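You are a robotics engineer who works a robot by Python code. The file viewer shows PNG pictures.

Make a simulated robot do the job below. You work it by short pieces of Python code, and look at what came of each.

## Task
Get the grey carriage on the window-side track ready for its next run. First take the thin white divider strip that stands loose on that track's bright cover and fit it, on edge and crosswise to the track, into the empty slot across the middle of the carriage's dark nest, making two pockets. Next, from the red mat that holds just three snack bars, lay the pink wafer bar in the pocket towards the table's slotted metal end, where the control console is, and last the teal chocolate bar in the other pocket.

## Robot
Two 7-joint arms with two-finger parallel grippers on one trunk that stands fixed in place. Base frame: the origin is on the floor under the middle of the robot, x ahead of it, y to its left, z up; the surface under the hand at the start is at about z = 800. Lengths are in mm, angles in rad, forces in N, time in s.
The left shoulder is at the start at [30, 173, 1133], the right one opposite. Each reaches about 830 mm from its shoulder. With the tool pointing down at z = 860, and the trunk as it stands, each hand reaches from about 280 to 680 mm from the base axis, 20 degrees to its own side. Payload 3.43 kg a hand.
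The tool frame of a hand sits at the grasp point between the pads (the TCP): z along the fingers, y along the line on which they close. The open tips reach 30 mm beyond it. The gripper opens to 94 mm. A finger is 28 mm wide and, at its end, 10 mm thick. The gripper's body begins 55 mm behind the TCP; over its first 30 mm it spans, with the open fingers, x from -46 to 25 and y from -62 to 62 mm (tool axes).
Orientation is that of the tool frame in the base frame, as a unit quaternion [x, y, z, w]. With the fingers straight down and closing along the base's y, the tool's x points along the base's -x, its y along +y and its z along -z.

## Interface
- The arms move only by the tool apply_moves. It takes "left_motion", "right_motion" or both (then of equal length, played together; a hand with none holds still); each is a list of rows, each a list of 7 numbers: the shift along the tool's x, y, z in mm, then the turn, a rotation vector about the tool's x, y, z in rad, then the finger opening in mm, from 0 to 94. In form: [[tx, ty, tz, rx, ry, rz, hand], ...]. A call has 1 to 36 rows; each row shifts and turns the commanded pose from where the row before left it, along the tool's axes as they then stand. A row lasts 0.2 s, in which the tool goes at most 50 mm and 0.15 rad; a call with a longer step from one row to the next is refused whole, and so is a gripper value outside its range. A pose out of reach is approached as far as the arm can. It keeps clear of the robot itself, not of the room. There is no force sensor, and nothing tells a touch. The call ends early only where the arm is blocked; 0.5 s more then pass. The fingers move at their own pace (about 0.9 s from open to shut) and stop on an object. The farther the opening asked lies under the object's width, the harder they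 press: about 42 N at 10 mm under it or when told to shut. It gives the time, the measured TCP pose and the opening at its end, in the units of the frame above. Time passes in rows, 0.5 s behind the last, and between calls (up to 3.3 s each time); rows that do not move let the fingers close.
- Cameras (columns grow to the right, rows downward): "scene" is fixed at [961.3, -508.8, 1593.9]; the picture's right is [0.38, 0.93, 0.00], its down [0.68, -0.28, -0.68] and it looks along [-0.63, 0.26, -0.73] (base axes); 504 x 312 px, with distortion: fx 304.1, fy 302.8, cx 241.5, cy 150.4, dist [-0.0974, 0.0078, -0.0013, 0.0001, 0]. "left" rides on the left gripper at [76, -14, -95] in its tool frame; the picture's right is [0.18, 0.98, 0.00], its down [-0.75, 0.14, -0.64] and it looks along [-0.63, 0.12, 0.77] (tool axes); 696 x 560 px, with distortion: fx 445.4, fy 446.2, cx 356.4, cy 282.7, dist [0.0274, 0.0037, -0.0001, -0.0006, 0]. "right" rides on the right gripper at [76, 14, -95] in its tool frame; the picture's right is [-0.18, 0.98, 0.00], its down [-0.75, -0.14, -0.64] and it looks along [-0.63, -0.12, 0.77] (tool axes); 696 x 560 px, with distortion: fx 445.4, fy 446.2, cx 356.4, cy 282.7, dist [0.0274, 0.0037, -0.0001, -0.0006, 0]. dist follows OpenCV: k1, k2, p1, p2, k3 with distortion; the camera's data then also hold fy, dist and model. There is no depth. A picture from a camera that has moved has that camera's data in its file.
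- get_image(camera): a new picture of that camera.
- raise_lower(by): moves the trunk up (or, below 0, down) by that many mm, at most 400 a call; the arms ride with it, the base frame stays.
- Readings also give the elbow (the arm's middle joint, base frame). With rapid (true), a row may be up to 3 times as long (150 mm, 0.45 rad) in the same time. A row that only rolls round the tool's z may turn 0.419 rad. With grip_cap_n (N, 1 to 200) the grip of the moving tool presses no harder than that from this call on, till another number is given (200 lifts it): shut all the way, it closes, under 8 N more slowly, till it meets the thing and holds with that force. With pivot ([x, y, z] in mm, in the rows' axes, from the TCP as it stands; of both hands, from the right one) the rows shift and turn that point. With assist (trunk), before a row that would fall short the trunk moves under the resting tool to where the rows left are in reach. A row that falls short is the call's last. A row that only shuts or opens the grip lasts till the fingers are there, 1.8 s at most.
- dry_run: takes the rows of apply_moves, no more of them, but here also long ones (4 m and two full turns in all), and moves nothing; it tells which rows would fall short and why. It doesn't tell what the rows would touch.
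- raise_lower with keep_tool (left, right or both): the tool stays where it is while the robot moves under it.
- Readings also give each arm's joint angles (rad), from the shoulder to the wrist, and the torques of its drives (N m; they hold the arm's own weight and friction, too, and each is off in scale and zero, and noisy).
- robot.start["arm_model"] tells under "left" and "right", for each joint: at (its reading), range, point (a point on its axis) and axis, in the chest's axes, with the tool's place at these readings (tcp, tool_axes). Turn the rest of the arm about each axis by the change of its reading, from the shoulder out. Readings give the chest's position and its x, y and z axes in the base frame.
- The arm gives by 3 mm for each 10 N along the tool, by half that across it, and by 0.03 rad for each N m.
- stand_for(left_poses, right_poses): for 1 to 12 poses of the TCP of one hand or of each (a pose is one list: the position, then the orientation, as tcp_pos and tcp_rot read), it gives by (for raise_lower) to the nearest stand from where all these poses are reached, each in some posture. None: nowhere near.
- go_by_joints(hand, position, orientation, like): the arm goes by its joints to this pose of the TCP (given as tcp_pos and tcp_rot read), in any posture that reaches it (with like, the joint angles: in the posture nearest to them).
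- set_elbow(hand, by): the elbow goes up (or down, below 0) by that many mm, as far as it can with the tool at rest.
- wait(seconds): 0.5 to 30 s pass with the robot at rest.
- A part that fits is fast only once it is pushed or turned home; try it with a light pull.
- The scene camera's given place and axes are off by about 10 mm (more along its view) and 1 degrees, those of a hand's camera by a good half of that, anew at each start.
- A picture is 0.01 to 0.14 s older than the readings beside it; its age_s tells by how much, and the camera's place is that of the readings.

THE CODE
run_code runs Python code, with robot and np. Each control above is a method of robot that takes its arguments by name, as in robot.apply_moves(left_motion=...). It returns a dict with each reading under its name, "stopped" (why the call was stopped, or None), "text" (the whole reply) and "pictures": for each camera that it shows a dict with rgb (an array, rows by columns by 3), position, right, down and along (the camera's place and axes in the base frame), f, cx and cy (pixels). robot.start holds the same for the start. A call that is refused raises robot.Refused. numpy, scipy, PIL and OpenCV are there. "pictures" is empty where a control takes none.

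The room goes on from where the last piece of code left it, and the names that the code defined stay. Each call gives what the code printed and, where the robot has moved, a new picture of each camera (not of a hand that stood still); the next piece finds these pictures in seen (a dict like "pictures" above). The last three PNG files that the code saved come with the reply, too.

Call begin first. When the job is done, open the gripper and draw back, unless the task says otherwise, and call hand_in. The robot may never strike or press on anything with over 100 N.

Request:
begin()

```text
The code runs in /workdir/runs/start0.
time_s: 0.0
left_tcp_pos: [428.7, -32.3, 1176.3]
left_tcp_rot: [0.0, 1.0, 0.0, 0.0]
left_opening: 94.2
left_joint angles: [-0.579, 0.56, 0.047, 1.442, -0.314, 1.361, 0.723]
left_joint torques: [-3.44, -11.92, 1.62, -6.01, -0.26, 0.05, 0.01]
left_elbow: [197.3, 158.5, 1410.8]
right_tcp_pos: [372.2, -478.4, 1236.9]
right_tcp_rot: [0.0, 1.0, 0.0, -0.001]
right_opening: 93.9
right_joint angles: [0.429, 0.201, -0.07, 1.197, -0.291, 1.571, -0.522]
right_joint torques: [-4.51, -11.56, 2.86, -6.19, 0.06, 0.13, -0.13]
right_elbow: [118.6, -320.0, 1408.0]
trunk travel left (down, up): [-250.0, 160.0]
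chest position: [0.3, 0.3, 1133.9]
chest axes: [[1.0, 0.0, 0.0], [0.0, 1.0, 0.0], [0.0, 0.0, 1.0]]
at 0 s; pictures: scene, right, left
```

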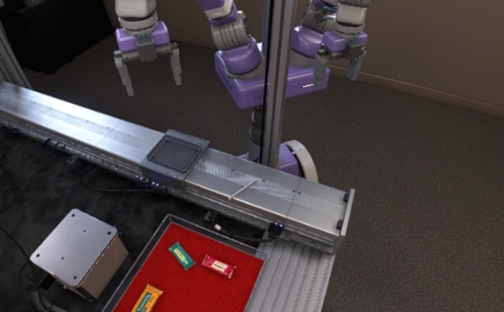

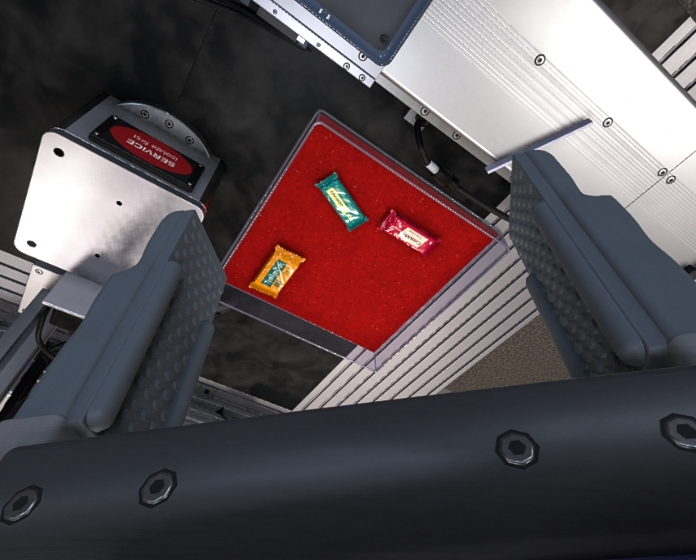

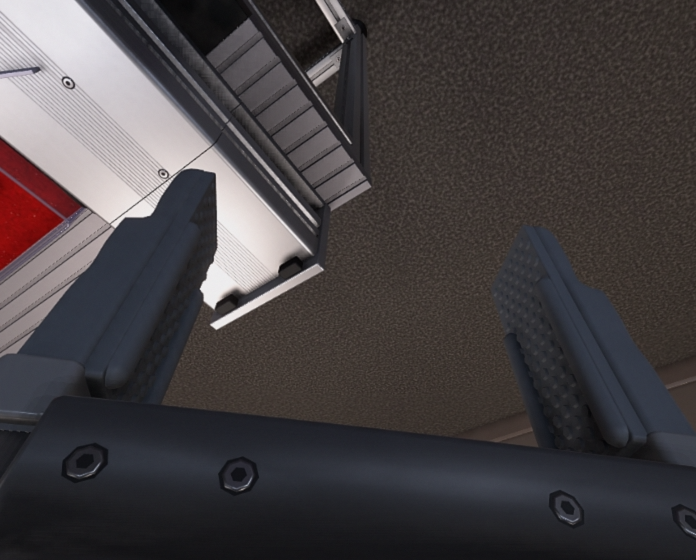

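```python
import numpy as np, cv2
from PIL import Image
s=robot.start
print(s.keys())
for k,p in s['pictures'].items():
    print(k,{a:(b if a!='rgb' else b.shape) for a,b in p.items()})
print(s['arm_model'])
for k in ['scene','right']:
    im=Image.fromarray(s['pictures'][k]['rgb'])
    im.resize((im.width*(3 if k=='scene' else 2),im.height*(3 if k=='scene' else 2)),Image.LANCZOS).save(k+'_big.png')
```

```text
dict_keys(['stopped', 'text', 'time_s', 'left_tcp_pos', 'left_tcp_rot', 'left_opening', 'left_joint angles', 'left_joint torques', 'left_elbow', 'right_tcp_pos', 'right_tcp_rot', 'right_opening', 'right_joint angles', 'right_joint torques', 'right_elbow', 'trunk travel left (down, up)', 'chest position', 'chest axes', 'pictures', 'arm_model'])
scene {'position': array([ 961.3, -508.8, 1593.9]), 'right': array([0.3762, 0.9266, 0.    ]), 'down': array([ 0.6808, -0.2764, -0.6784]), 'along': array([-0.6285,  0.2552, -0.7347]), 'f': 304.1, 'cx': 241.5, 'cy': 150.4, 'fy': 302.8, 'dist': array([-0.0974,  0.0078, -0.0013,  0.0001,  0.    ]), 'model': 'radial', 'age_s': 0.032, 'rgb': (312, 504, 3)}
right {'position': array([ 295. , -461.5, 1332. ]), 'right': array([ 1.850e-01,  9.827e-01, -1.000e-04]), 'down': array([ 0.7529, -0.1417,  0.6426]), 'along': array([ 0.6315, -0.1189, -0.7662]), 'f': 445.4, 'cx': 356.4, 'cy': 282.7, 'fy': 446.2, 'dist': array([ 0.0274,  0.0037, -0.0001, -0.0006,  0.    ]), 'model': 'radial', 'age_s': 0.045, 'rgb': (560, 696, 3)}
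left {'position': array([ 351.8,  -48.2, 1272. ]), 'right': array([-0.1848,  0.9828,  0.0026]), 'down': array([0.754 , 0.14  , 0.6418]), 'along': array([ 0.6304,  0.1205, -0.7668]), 'f': 445.4, 'cx': 356.4, 'cy': 282.7, 'fy': 446.2, 'dist': array([ 0.0274,  0.0037, -0.0001, -0.0006,  0.    ]), 'model': 'radial', 'age_s': 0.042, 'rgb': (560, 696, 3)}
{'left': {'at': [-0.58032, 0.55973, 0.0473, 1.44129, -0.31451, 1.36188, 0.72292], 'range': [[-2.25147, 2.25147], [-1.46608, 2.05949], [-2.56563, 2.56563], [0.03491, 2.56563], [-2.86234, 2.86234], [-2.00713, 2.00713], [-3.00197, 3.00197]], 'point': [[30.0, 119.2, -148.5], [30.0, 173.4, 0.0], [73.0, 175.1, 86.6], [197.4, 155.7, 277.3], [279.8, 97.7, 290.5], [428.2, -33.3, 248.6], [428.2, -33.3, 178.6]], 'axis': [[0.0, 0.3429, 0.9394], [0.5483, 0.7856, -0.2868], [-0.4441, -0.0171, -0.8958], [0.5811, 0.7555, -0.3025], [-0.7336, 0.6472, 0.2072], [0.6616, 0.7499, 0.0001], [-0.0003, 0.0001, 1.0]], 'slides': [False, False, False, False, False, False, False], 'tcp': [428.3, -33.3, 43.6], 'tool_axes': [[-1.0, -0.0001, -0.0003], [-0.0001, 1.0, -0.0001], [0.0003, -0.0001, -1.0]]}, 'right': {'at': [0.42918, 0.20124, -0.06946, 1.19799, -0.29217, 1.57097, -0.5215], 'range': [[-2.25147, 2.25147], [-1.46608, 2.05949], [-2.56563, 2.56563], [0.03491, 2.56563], [-2.86234, 2.86234], [-2.00713, 2.00713], [-3.00197, 3.00197]], 'point': [[30.0, -119.2, -148.5], [30.0, -173.4, 0.0], [47.6, -213.5, 86.3], [119.1, -320.2, 275.2], [196.6, -376.5, 309.2], [372.1, -477.3, 309.3], [372.1, -477.3, 239.3]], 'axis': [[0.0, 0.3429, -0.9394], [0.4161, 0.8542, 0.3118], [0.1817, -0.4141, 0.8919], [0.4769, 0.8303, 0.2883], [0.8671, -0.4981, 0.0004], [0.4982, 0.8671, 0.0003], [0.0003, 0.0002, -1.0]], 'slides': [False, False, False, False, False, False, False], 'tcp':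 [372.1, -477.3, 104.3], 'tool_axes': [[-1.0, -0.0001, -0.0003], [-0.0001, 1.0, 0.0002], [0.0003, 0.0002, -1.0]]}}
at 0 s; pictures: scene_big.png, right_big.png
```

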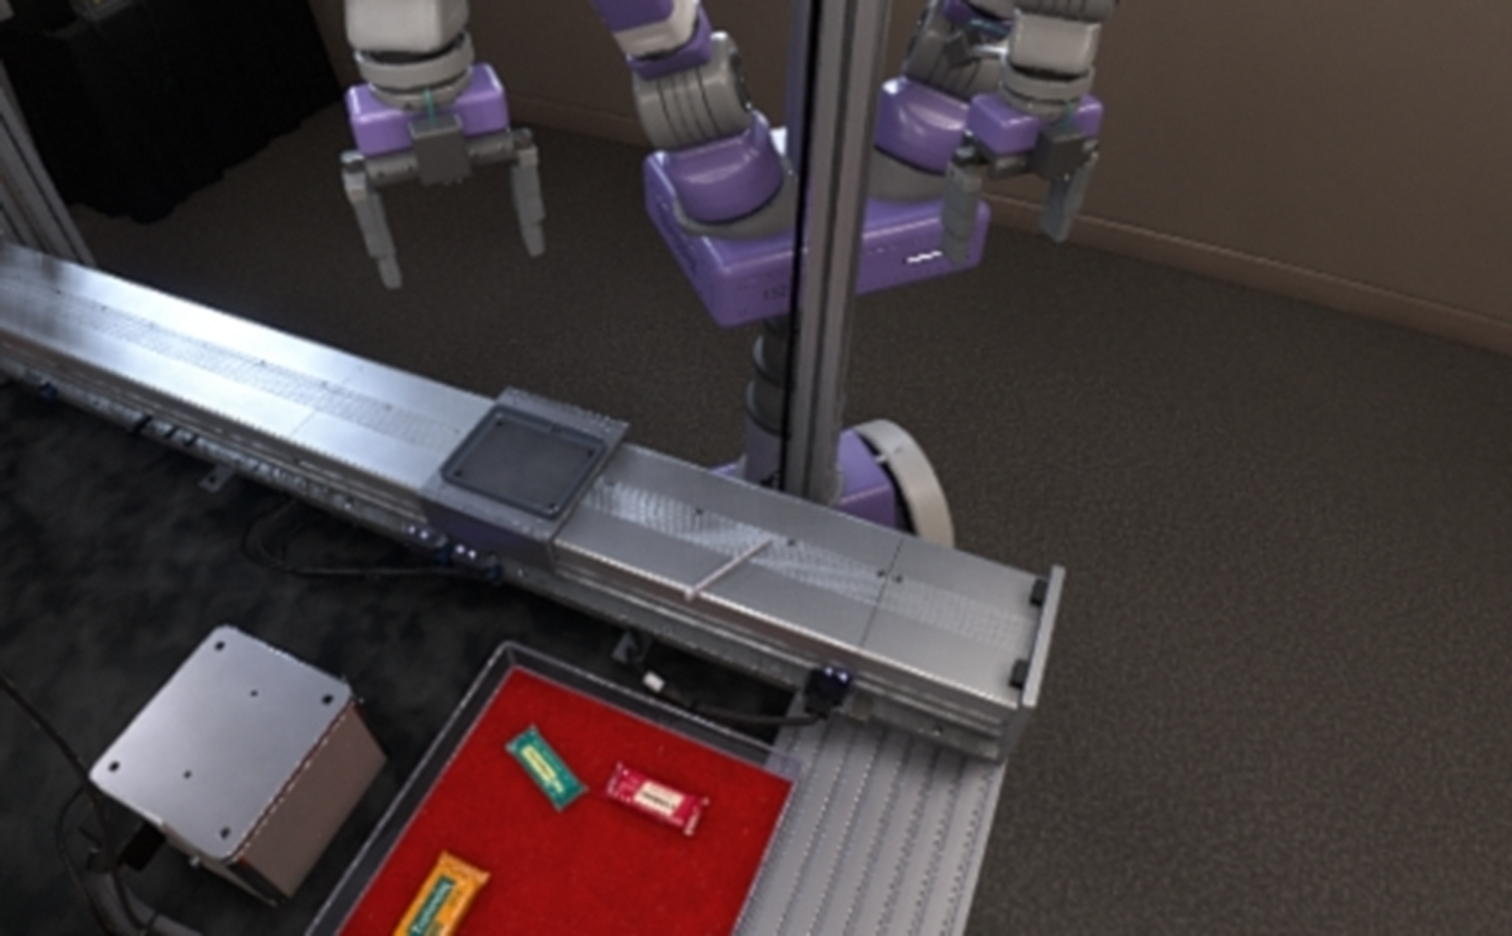

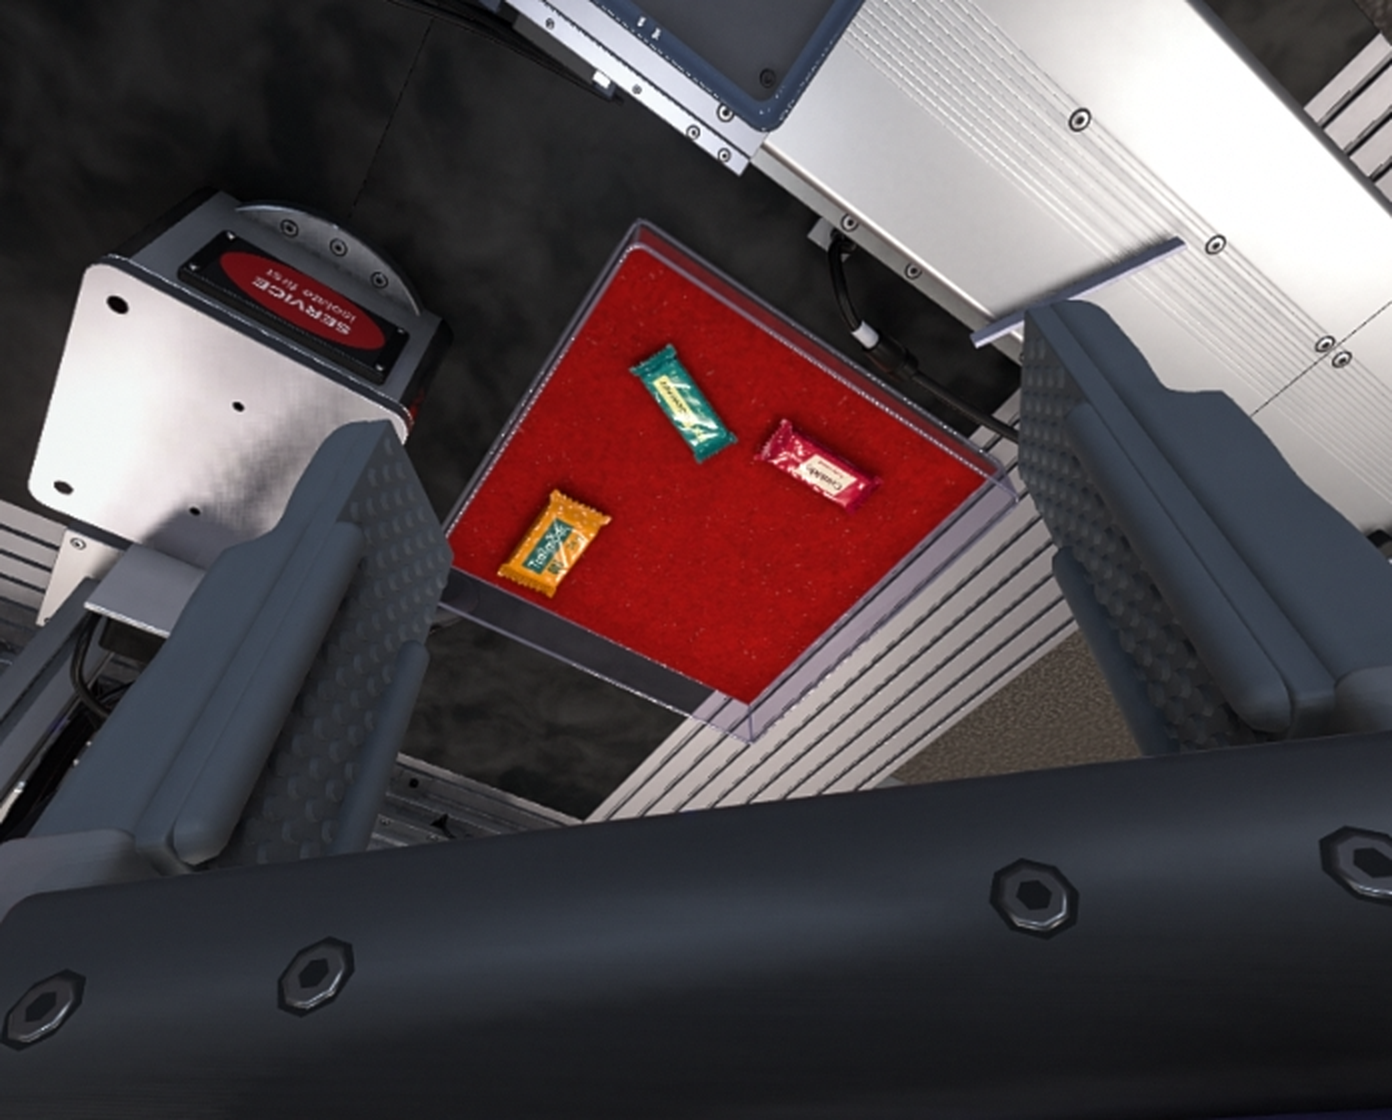

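```python
from scipy.spatial.transform import Rotation as Rot
np.set_printoptions(precision=1,suppress=True,linewidth=160)
def ray(p,u,v):
    K=np.array([[p['f'],0,p['cx']],[0,p['fy'],p['cy']],[0,0,1]])
    x=cv2.undistortPoints(np.array([[[u,v]]],float),K,np.array(p['dist'],float))[0,0]
    d=np.array(p['right'])*x[0]+np.array(p['down'])*x[1]+np.array(p['along'])
    return np.array(p['position'],float),d/np.linalg.norm(d)
def onz(p,u,v,z):
    o,d=ray(p,u,v); return o+d*(z-o[2])/d[2]
def tri(*obs):
    A=np.zeros((3,3));b=np.zeros(3);R=[]
    for p,u,v in obs:
        o,d=ray(p,u,v);M=np.eye(3)-np.outer(d,d);A+=M;b+=M@o;R.append((o,M))
    X=np.linalg.solve(A,b)
    return X,[round(float(np.linalg.norm(M@(X-o))),1) for o,M in R]
def proj(p,X):
    X=np.atleast_2d(np.array(X,float))-np.array(p['position'])
    C=np.stack([X@p['right'],X@p['down'],X@p['along']],1)
    K=np.array([[p['f'],0,p['cx']],[0,p['fy'],p['cy']],[0,0,1]])
    return cv2.projectPoints(C,np.zeros(3),np.zeros(3),K,np.array(p['dist'],float))[0][:,0]
S=s['pictures']['scene'];R0=s['pictures']['right'];L0=s['pictures']['left']
def sc(u,v):return (S,(u+.5)/3-.5,(v+.5)/3-.5)
def rr(u,v):return (R0,(u+.5)/2-.5,(v+.5)/2-.5)
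print('div a',tri(sc(689,592),rr(975,340)))
print('div b',tri(sc(770,540),rr(1182,241)))
print('teal',tri(sc(546,768),rr(683,403)))
print('pink',tri(sc(658,798),rr(818,465)))
print('mat corner',tri(sc(514,668),rr(635,248)))
print('nest corner',tri(sc(553,518),rr(768,128)))
print('screw',tri(sc(791,542),rr(1215,244)),tri(rr(1215,244),(L0,68,82)))
print('screw2',tri(sc(898,578),rr(1341,358),(L0,163,173)))
print('box',tri(sc(227,627),rr(100,258)),tri(sc(350,680),rr(410,410)))
for z in [800,850,900]:
    print(z,'post',onz(*sc(810,495),z),onz(*sc(810,0),z), onz(*sc(70,250),z))
```

```text
div a (array([ 521.5, -366.8,  908.1]), [1.3, 1.3])
div b (array([ 491.3, -271.7,  903.1]), [0.9, 0.9])
teal (array([ 586.2, -534.2,  805. ]), [2.7, 2.7])
pink (array([ 650.9, -450.2,  807.1]), [3.4, 3.4])
mat corner (array([ 478. , -538.1,  810.6]), [4.4, 4.4])
nest corner (array([ 400.8, -457.7,  918.1]), [0.1, 0.1])
screw (array([ 498.1, -253.2,  898.4]), [0.2, 0.2]) (array([ 500.3, -251.1,  894.6]), [0.4, 0.4])
screw2 (array([ 570.3, -181.3,  898.4]), [3.9, 3.2, 6.4])
box (array([ 403.4, -769.4,  910.7]), [5.8, 5.8]) (array([ 503.4, -664.1,  914.1]), [0.7, 0.7])
800 post [ 379.9 -169.1  800. ] [-957.7  479.5  800. ] [ -524.5 -1043.1   800. ]
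850 post [ 416.5 -190.5  850. ] [-836.9  417.3  850. ] [ -431.  -1009.4   850. ]
900 post [ 453.1 -211.9  900. ] [-716.  355.  900.] [-337.4 -975.8  900. ]
at 0 s; pictures: none, as the robot has not moved
```

```python
def crop(p,box,sc_,name,gamma=1.0):
    im=p['rgb'] if isinstance(p,dict) else p
    if gamma!=1: im=(255*(im/255.)**gamma).astype(np.uint8)
    im=Image.fromarray(im).crop(box)
    im.resize((int(im.width*sc_),int(im.height*sc_)),Image.BICUBIC).save(name)
crop(L0,(0,0,420,340),3,'a.png',0.6)
crop(S,(100,0,400,240),4,'b.png',0.7)
for uv in [(210,52),(250,20),(160,10),(370,185),(325,268),(213,327)]:
    print(uv,onz(L0,*uv,800),onz(L0,*uv,900))
```

```text
(210, 52) [ 483.1 -164.7  800. ] [ 455.3 -140.   900. ]
(250, 20) [ 449.1 -128.   800. ] [ 428.5 -111.1  900. ]
(160, 10) [ 457.1 -207.6  800. ] [ 434.8 -173.8  900. ]
(370, 185) [591.1  14.2 800. ] [540.4   1.  900. ]
(325, 268) [722.3 -20.3 800. ] [643.8 -26.2 900. ]
(213, 327) [ 864.1 -169.5  800. ] [ 755.6 -143.8  900. ]
at 0 s; pictures: a.png, b.png
```

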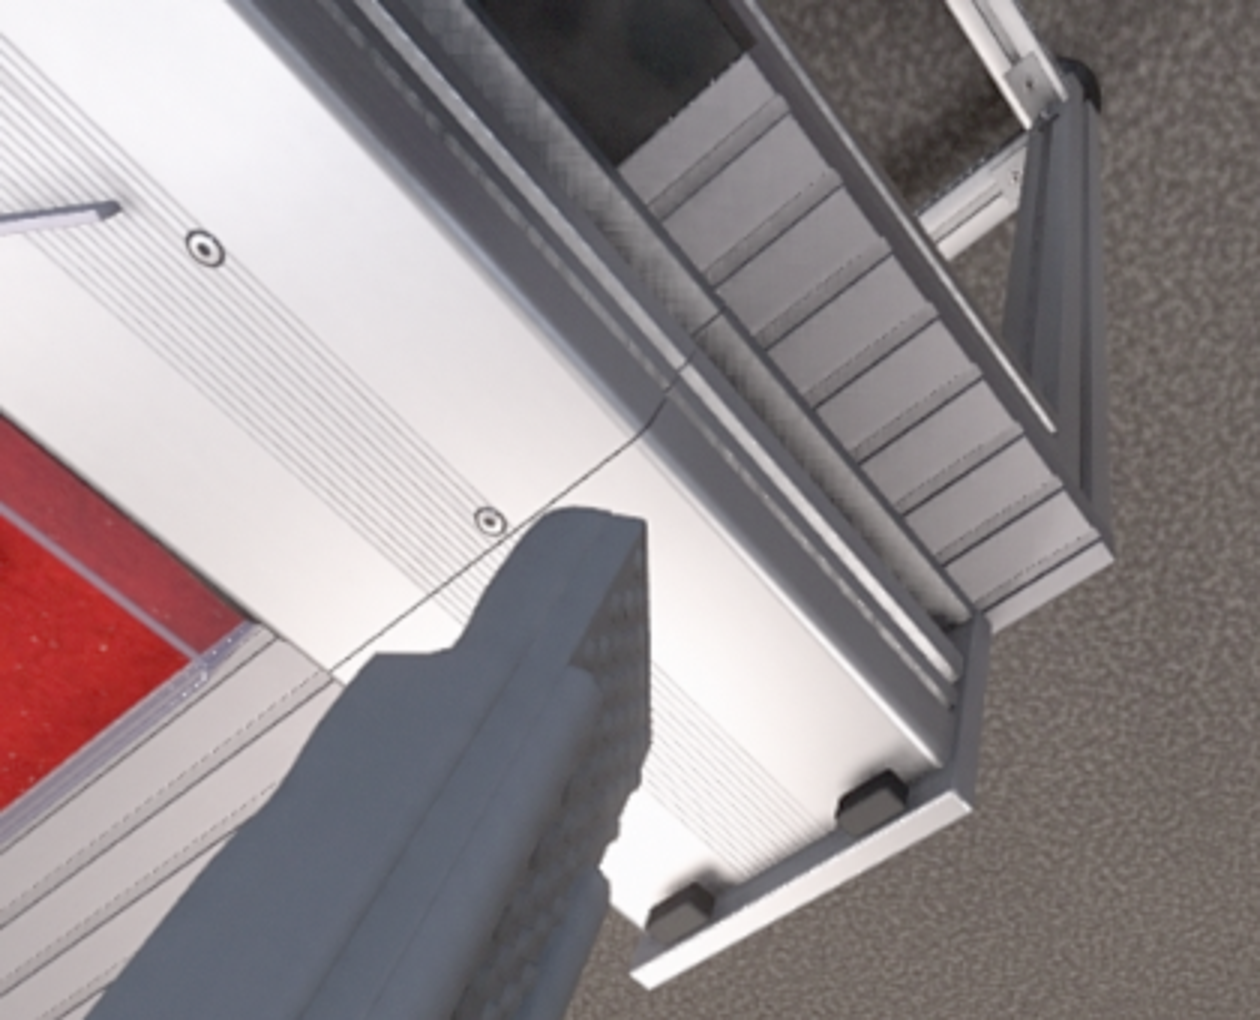

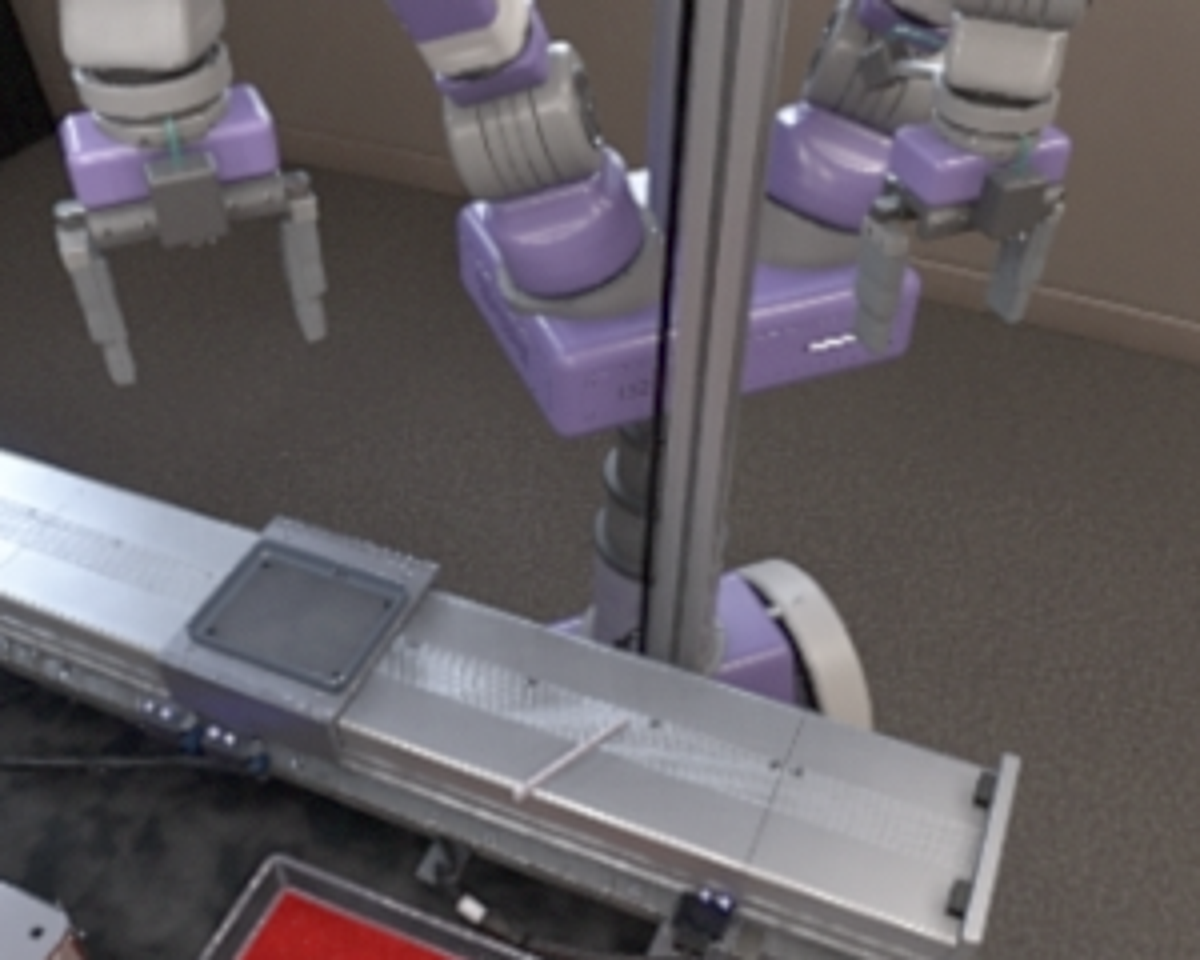

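```python
last=dict(s)
def Rdown(yaw,tilt=0,roll=0):
    a=np.radians(yaw);x=np.array([np.cos(a),np.sin(a),0]);z=np.array([0,0,-1.]);y=np.cross(z,x)
    return Rot.from_matrix(np.stack([x,y,z],1))*Rot.from_rotvec([0,np.radians(tilt),0])*Rot.from_rotvec([np.radians(roll),0,0])
def cur(h='right'):
    return np.array(last[h+'_tcp_pos'],float),Rot.from_quat(last[h+'_tcp_rot'])
grip={'right':94,'left':94}
def rows_to(p0,r0,p1,r1,g,step=30,astep=0.1,n=None):
    rv=(r0.inv()*r1).as_rotvec()
    if n is None: n=max(1,int(np.ceil(max(np.linalg.norm(p1-p0)/step,np.linalg.norm(rv)/astep))))
    rows=[];r=r0
    for i in range(n):
        t=r.inv().apply((p1-p0)/n)
        rows.append([*map(float,t),*map(float,rv/n),float(g)])
        r=r*Rot.from_rotvec(rv/n)
    return rows
def upd(r):
    for k,v in r.items():
        if k!='pictures': last[k]=v
def rep(h='right'):
    p,r=cur(h);M=r.as_matrix()
    print(h,'t',last['time_s'],'pos',p,'yaw %.2f'%np.degrees(np.arctan2(M[1,0],M[0,0])),'zaxis',[round(float(a),4) for a in M[:,2]],'open',last[h+'_opening'],'stopped',last['stopped'])
    print('   q',last[h+'_joint angles'],'tau',last[h+'_joint torques'],'elbow',last[h+'_elbow'],'chest',last['chest position'])
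def go(p1,r1=None,g=None,h='right',step=30,astep=0.1,dry=False,quiet=False,**kw):
    p0,r0=cur(h)
    if r1 is None:r1=r0
    if g is not None and not dry: grip[h]=g
    rows=rows_to(p0,r0,np.array(p1,float),r1,grip[h],step,astep)
    if dry:
        r=robot.dry_run(**{h+'_motion':rows});print(r['text']);return r
    r=robot.apply_moves(**{h+'_motion':rows},**kw);upd(r)
    if not quiet: rep(h)
    return r
views=[]
def snap(name,h='right'):
    r=robot.get_image(camera=h);upd(r)
    p=r['pictures'][h];p=dict(p);p['name']=name;p['tcp']=cur(h);views.append(p)
    Image.fromarray(p['rgb']).save('/tmp/%s.png'%name)
    return p
go([340,-450,1100],Rdown(135),dry=True)
```

```text
every row is in reach
at 0 s; pictures: scene
```

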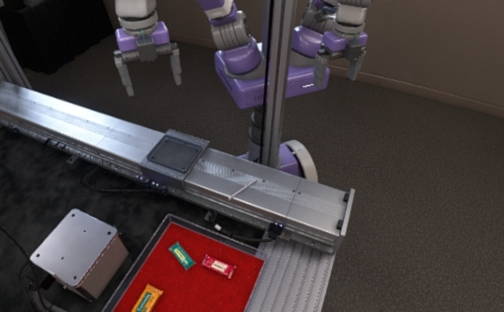

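```python
go([300,-420,1100],Rdown(135))
v1=snap('v1')
```

```text
right t 2.0 pos [ 299.1 -420.3 1101.1] yaw 134.97 zaxis [0.0018, -0.0008, -1.0] open 93.9 stopped None
   q [0.431, -0.019, -0.138, 1.962, -0.346, 1.026, 0.372] tau [-3.47, -8.89, 2.89, -5.75, 0.06, 0.1, -0.11] elbow [56.1, -298.7, 1430.3] chest [0.3, 0.3, 1133.9]
at 2 s; pictures: scene, right, v1.png
```

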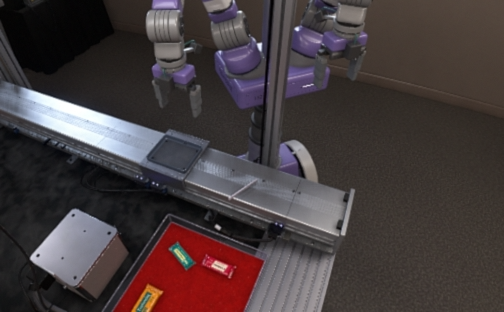

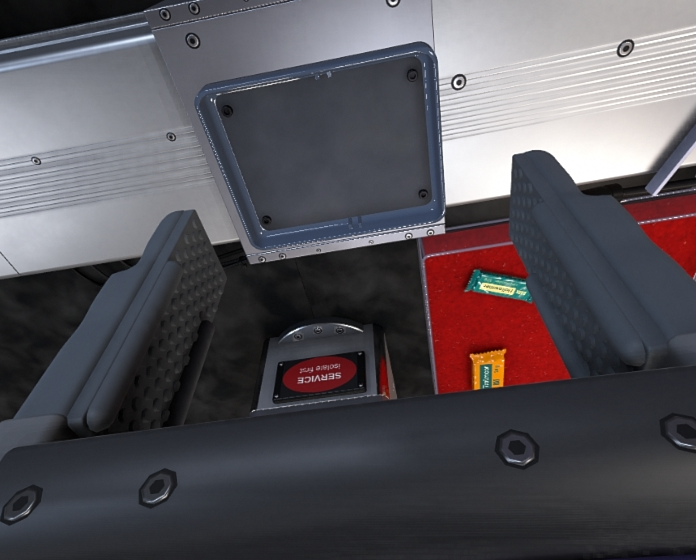

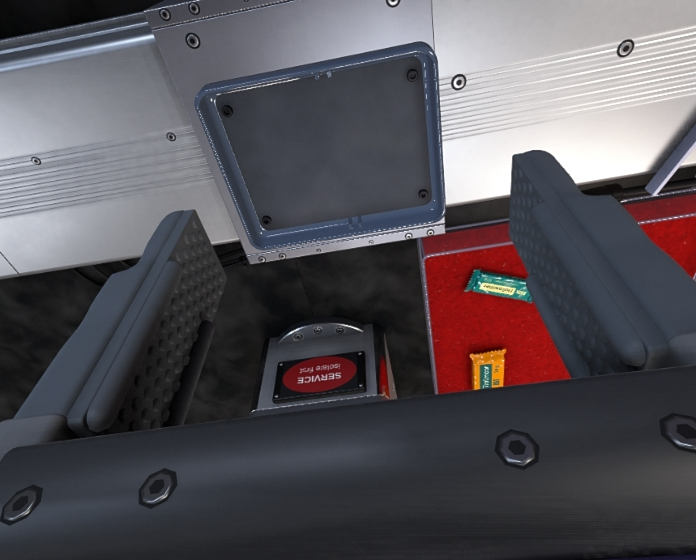

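```python
def snap(name,h='right'):
    r=robot.get_image(camera=h);upd(r)
    p=r['pictures'][h];p=dict(p);p['name']=name;p['tcp']=cur(h);views.append(p)
    return p
crop(v1,(180,20,470,280),4,'a.png',0.7)
for uv in [(228,111),(412,75),(423,194),(266,220),(323,76),(356,222)]:
    print(uv,onz(v1,*uv,910))
print(tri((v1,423,194),rr(767,78)))
go([315,-440,1010],Rdown(135))
v2=snap('v2')
crop(v2,(100,0,600,330),3,'b.png',0.7)
```

```text
(228, 111) [ 245.5 -484.1  910. ]
(412, 75) [ 328.5 -401.5  910. ]
(423, 194) [ 385.8 -459.6  910. ]
(266, 220) [ 301.9 -543.3  910. ]
(323, 76) [ 284.3 -432.3  910. ]
(356, 222) [ 359.1 -506.5  910. ]
(array([ 381.2, -455.5,  921. ]), [0.3, 0.3])
right t 3.3 pos [ 316.4 -438.5 1008.8] yaw 135.08 zaxis [0.0, 0.0, -1.0] open 93.9 stopped None
   q [0.49, 0.199, -0.188, 1.988, -0.339, 0.764, 0.335] tau [-3.33, -10.96, 2.37, -5.01, 0.18, 0.14, -0.17] elbow [112.6, -329.0, 1403.3] chest [0.3, 0.4, 1133.9]
at 3 s; pictures: scene, right, a.png, b.png
```

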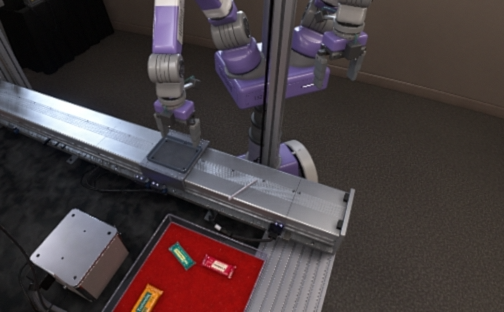

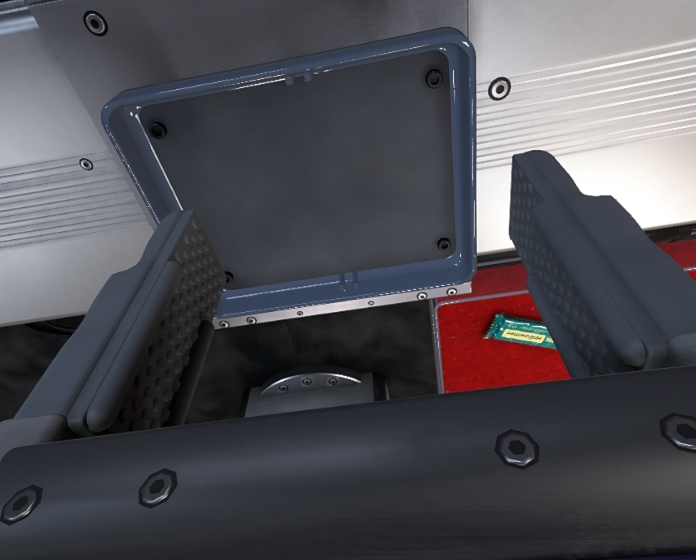

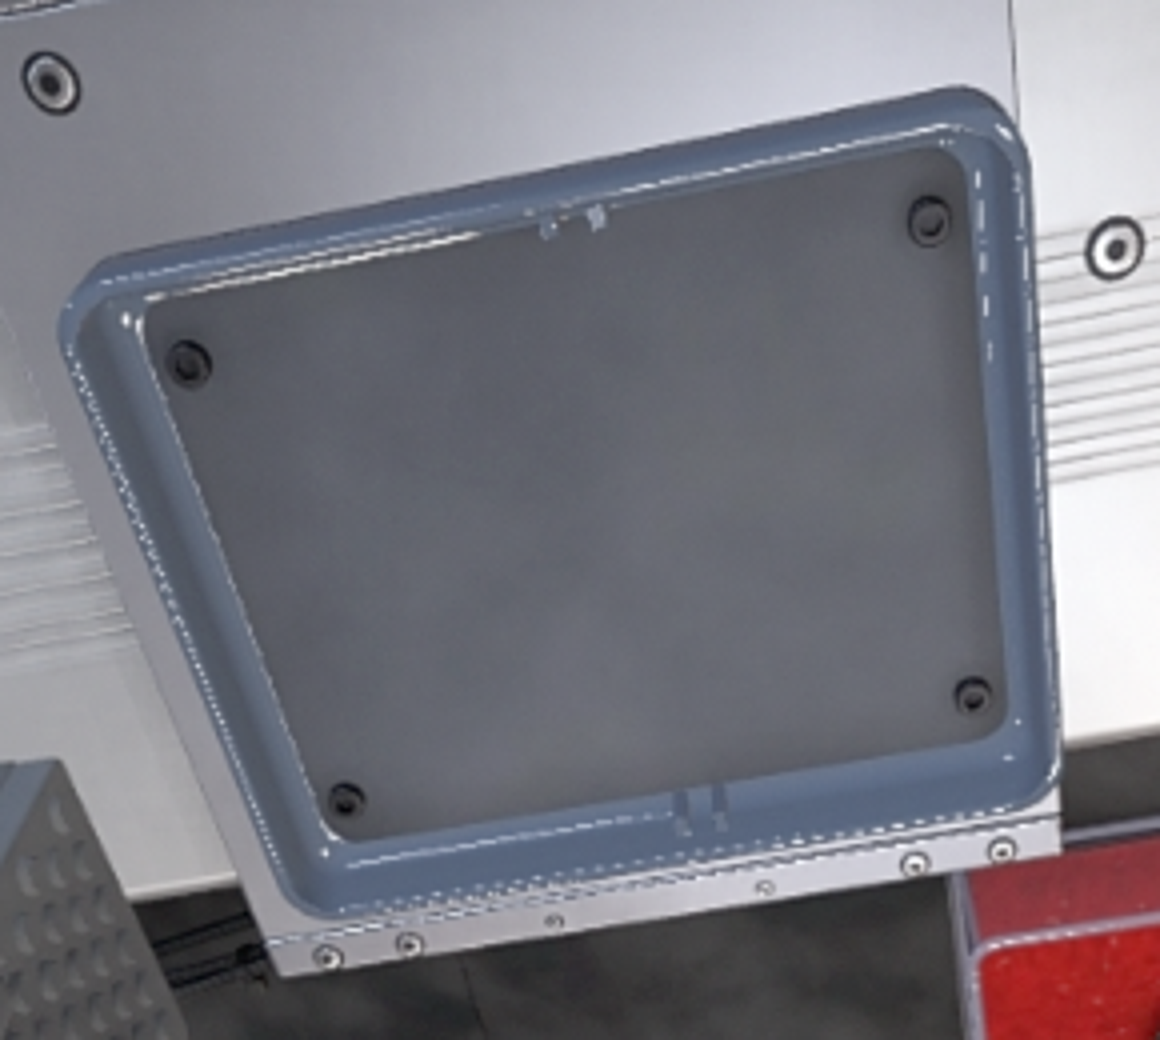

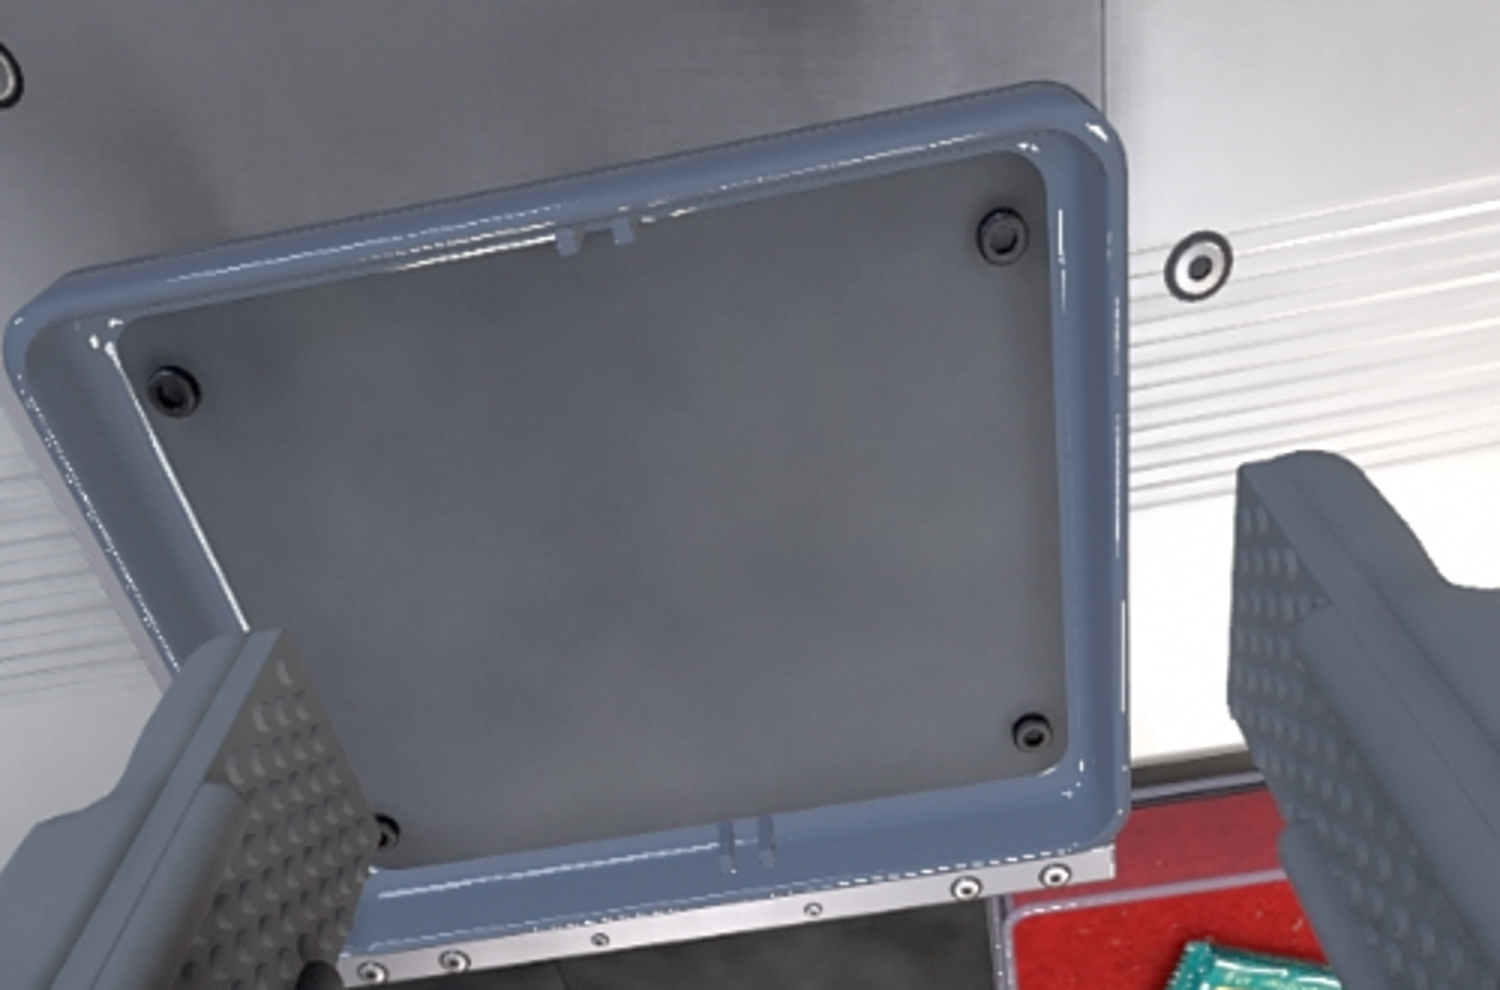

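```python
C=np.array([314,-470,920.])
def xd(yaw):return np.array([np.cos(np.radians(yaw)),np.sin(np.radians(yaw)),0])
V={}
for nm,yaw,off,z in [('y90',90,35,1040),('y45',45,35,1040),('y180',180,35,1040),('y225',225,35,1040)]:
    P=C+off*xd(yaw);P[2]=z
    go(P,Rdown(yaw),astep=0.14)
    robot.wait(seconds=0.5)
    V[nm]=snap(nm)
def sheet(ps,name,cols=2,gamma=0.75):
    ims=[(255*(p['rgb']/255.)**gamma).astype(np.uint8)[:400] for p in ps]
    while len(ims)%cols: ims.append(np.zeros_like(ims[0]))
    Image.fromarray(np.vstack([np.hstack(ims[i:i+cols]) for i in range(0,len(ims),cols)])).save(name)
sheet(list(V.values()),'a.png')
```

```text
right t 5.1 pos [ 313.6 -435.5 1041.7] yaw 89.84 zaxis [0.0014, -0.0014, -1.0] open 93.9 stopped None
   q [0.379, 0.133, -0.276, 1.97, -0.321, 0.855, 1.114] tau [-3.05, -9.81, 2.61, -5.6, 0.22, 0.18, -0.19] elbow [99.9, -316.6, 1417.0] chest [0.3, 0.3, 1133.9]
right t 7.2 pos [ 338.2 -445.9 1038.3] yaw 45.03 zaxis [0.0011, 0.0026, -1.0] open 93.9 stopped None
   q [0.302, 0.216, -0.361, 1.866, -0.26, 0.878, 1.855] tau [-4.63, -10.3, 2.24, -5.51, 0.18, 0.08, -0.11] elbow [121.9, -318.9, 1407.9] chest [0.4, 0.2, 1133.9]
right t 11.4 pos [ 280.6 -469.6 1039.6] yaw -179.89 zaxis [-0.002, 0.002, -1.0] open 93.9 stopped None
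   q [0.585, 0.105, -0.19, 1.965, -0.305, 0.85, -0.599] tau [-2.72, -9.94, 2.56, -5.57, 0.12, 0.02, -0.14] elbow [82.1, -323.6, 1415.9] chest [0.3, 0.3, 1133.9]
right t 13.4 pos [ 288.6 -494.3 1039.5] yaw -134.82 zaxis [-0.0034, 0.0029, -1.0] open 93.9 stopped None
   q [0.668, 0.159, -0.141, 1.859, -0.283, 0.892, -1.44] tau [-2.88, -11.09, 2.67, -5.69, 0.07, 0.17, -0.14] elbow [96.9, -334.8, 1406.1] chest [0.4, 0.1, 1133.9]
at 14 s; pictures: scene, right, a.png
```

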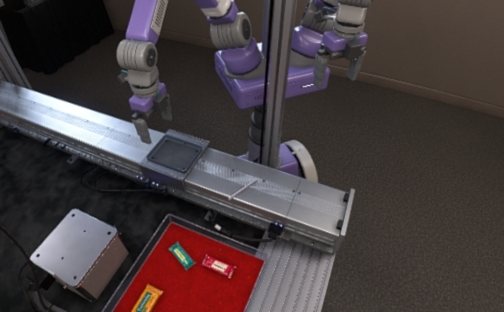

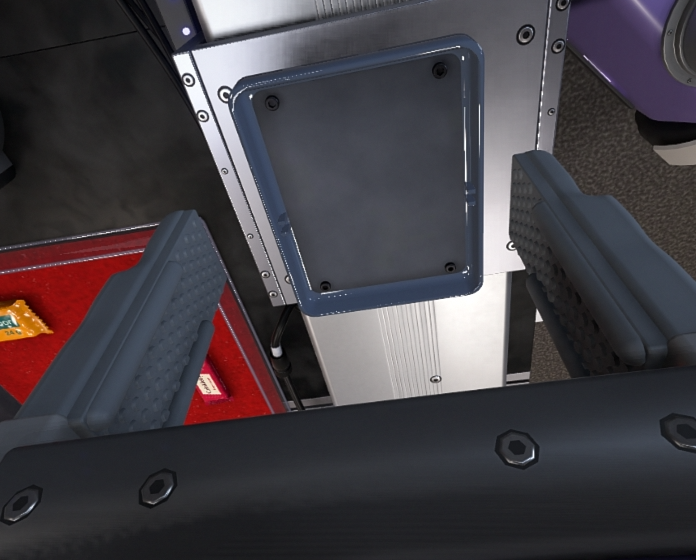

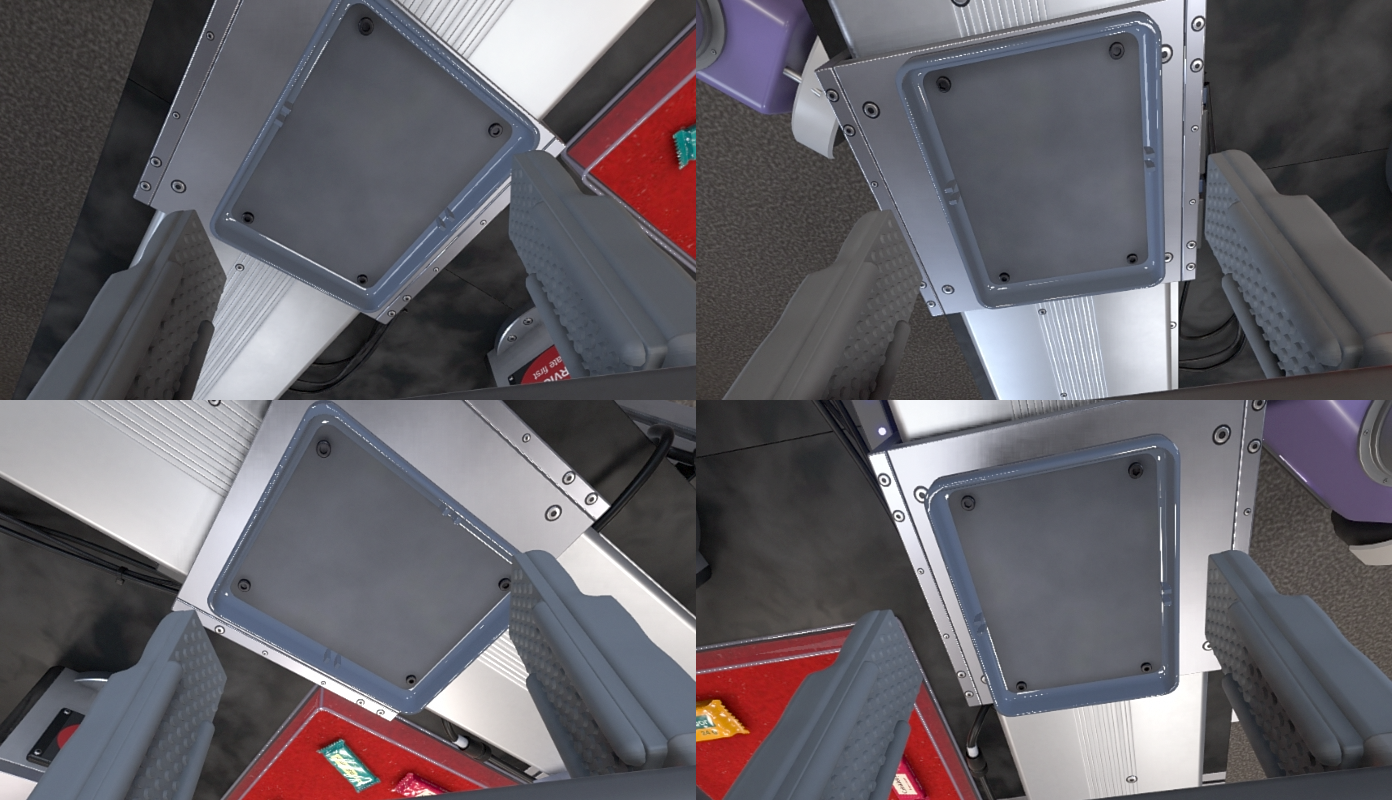

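```python
camoff=np.array([76,14,-95.])
def go_cam(cpos,R,**kw):
    return go(np.array(cpos)-R.apply(camoff),R,**kw)
go([300,-470,1070],Rdown(135),astep=0.14)
go_cam(C+[0,0,230]+5*xd(135),Rdown(135,25))
robot.wait(seconds=0.5);V['t25']=snap('t25')
go_cam(C+[0,0,230]+45*xd(135)+50*xd(45),Rdown(135,10,-15))
robot.wait(seconds=0.5);V['t10']=snap('t10')
sheet([V['t25'],V['t10']],'a.png')
```

```text
right t 16.6 pos [ 300.8 -470.6 1070.2] yaw 134.72 zaxis [-0.0005, -0.0063, -1.0] open 93.9 stopped None
   q [0.475, 0.098, -0.244, 1.873, -0.297, 0.956, 0.218] tau [-3.87, -9.78, 2.35, -5.85, 0.07, 0.16, -0.12] elbow [84.7, -320.1, 1417.3] chest [0.3, 0.3, 1133.9]
right t 18.0 pos [ 320.1 -495.  1033.8] yaw 135.25 zaxis [-0.2976, 0.2979, -0.907] open 93.9 stopped None
   q [0.634, 0.511, -0.185, 1.361, -0.15, 1.466, 0.063] tau [-5.57, -14.99, 2.09, -5.22, 0.03, 0.48, -0.09] elbow [177.1, -372.7, 1341.2] chest [0.0, 0.6, 1134.2]
right t 19.8 pos [ 366.7 -436.7 1040.8] yaw 134.81 zaxis [0.0639, 0.3037, -0.9506] open 93.9 stopped None
   q [0.616, 0.321, -0.101, 1.663, 0.047, 1.082, 0.068] tau [-3.96, -13.03, 2.59, -5.38, 0.44, 0.22, -0.1] elbow [136.6, -350.6, 1386.0] chest [0.5, 0.2, 1134.2]
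at 20 s; pictures: scene, right, a.png
```

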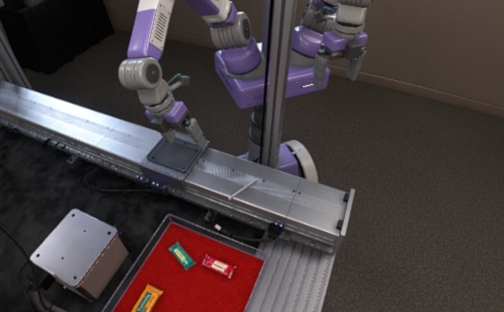

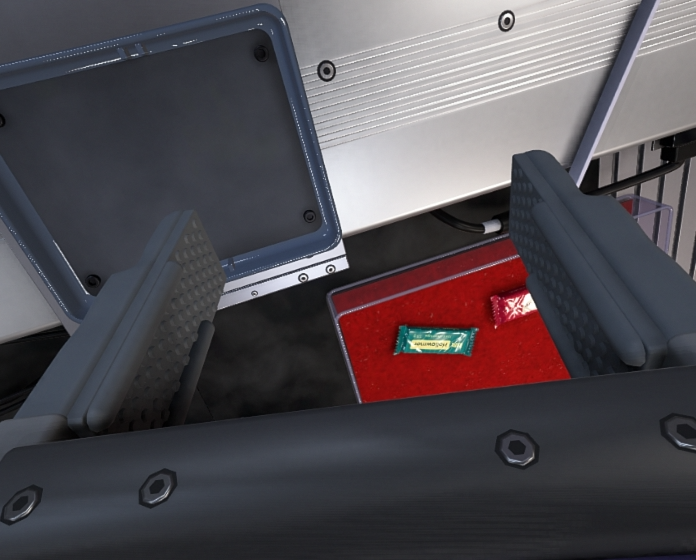

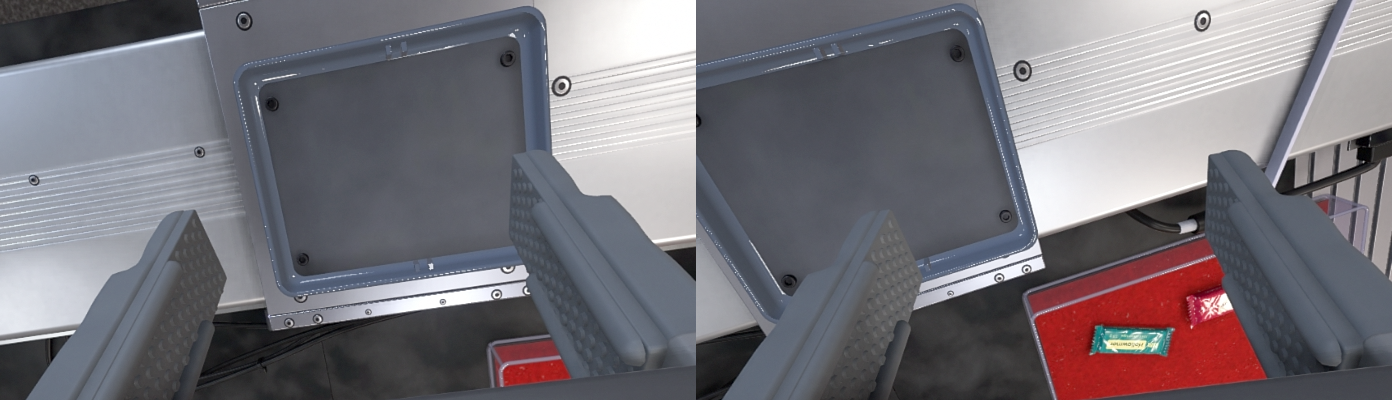

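```python
from scipy.optimize import least_squares, minimize
from scipy.ndimage import map_coordinates, gaussian_filter
V['v1']=v1;V['v2']=v2
R0['tcp']=(np.array(s['right_tcp_pos']),Rot.from_quat(s['right_tcp_rot']));V['r0']=R0
# mount as given
for k,p in V.items():
    P,R=p['tcp'];print(k,R.inv().apply(p['position']-P).round(2).tolist(),[round(float(a),4) for a in R.inv().apply(p['along'])],[round(float(a),4) for a in R.inv().apply(p['right'])])
def ortho(p,c,ex,ey,w,h,res):
    xs=(np.arange(int(w/res))-(int(w/res)-1)/2)*res;ys=(np.arange(int(h/res))-(int(h/res)-1)/2)*res
    X,Y=np.meshgrid(xs,ys);Pw=np.array(c)+X[...,None]*ex+Y[...,None]*ey
    uv=proj(p,Pw.reshape(-1,3)).reshape(*X.shape,2).astype(np.float32)
    return cv2.remap(p['rgb'],uv[...,0],uv[...,1],cv2.INTER_CUBIC)
feat={'A':(459,82,898,5.5),'B':(626,47,898,5.5),'C':(171,137,898,4),'D':(36,160,898,4),'E':(193,41,912,5.5),'F':(262,259,912,4),'G':(282,256,912,4),'H':(409,236,912,4),'I':(430,233,912,4),'J':(318,250,912,2.6),'K':(371,242,912,2.6),
'n1':(228,111,920,4.5),'n2':(412,75,920,4.5),'n3':(423,194,920,4.5),'n4':(266,220,920,4.5)}
F={k:onz(v1,u,v,z) for k,(u,v,z,r) in feat.items()};Fr={k:v[3] for k,v in feat.items()}
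def featsheet(V,F,name,size=20):
    rows=[]
    for k,p in V.items():
        rows.append(np.hstack([ortho(p,F[f],np.array([1,0,0]),np.array([0,-1,0]),size,size,size/90) for f in F]))
    im=np.vstack(rows);im=(255*(im/255.)**0.7).astype(np.uint8);Image.fromarray(im).save(name)
featsheet(V,F,'a.png');print(list(V))
```

```text
y90 [76.01, 13.82, -94.39] [-0.6294, -0.1163, 0.7684] [-0.1825, 0.9831, -0.0007]
y45 [76.4, 13.44, -95.62] [-0.6321, -0.1163, 0.7662] [-0.1819, 0.9833, -0.0009]
y180 [77.86, 15.84, -94.41] [-0.6331, -0.1212, 0.7645] [-0.1851, 0.9827, 0.0025]
y225 [76.63, 16.65, -96.9] [-0.6305, -0.1201, 0.7669] [-0.1875, 0.9822, -0.0004]
t25 [77.89, 14.04, -93.69] [-0.6332, -0.1206, 0.7645] [-0.186, 0.9825, 0.0009]
t10 [77.17, 14.62, -94.73] [-0.6315, -0.1154, 0.7666] [-0.1814, 0.9835, -0.0014]
v1 [76.76, 14.89, -96.93] [-0.6338, -0.1177, 0.7645] [-0.185, 0.9828, -0.0021]
v2 [77.27, 13.89, -94.1] [-0.6301, -0.1149, 0.768] [-0.183, 0.9831, -0.0032]
r0 [77.39, 16.9, -94.95] [-0.633, -0.1189, 0.7649] [-0.185, 0.9827, -0.0003]
['y90', 'y45', 'y180', 'y225', 't25', 't10', 'v1', 'v2', 'r0']
at 20 s; pictures: a.png
```

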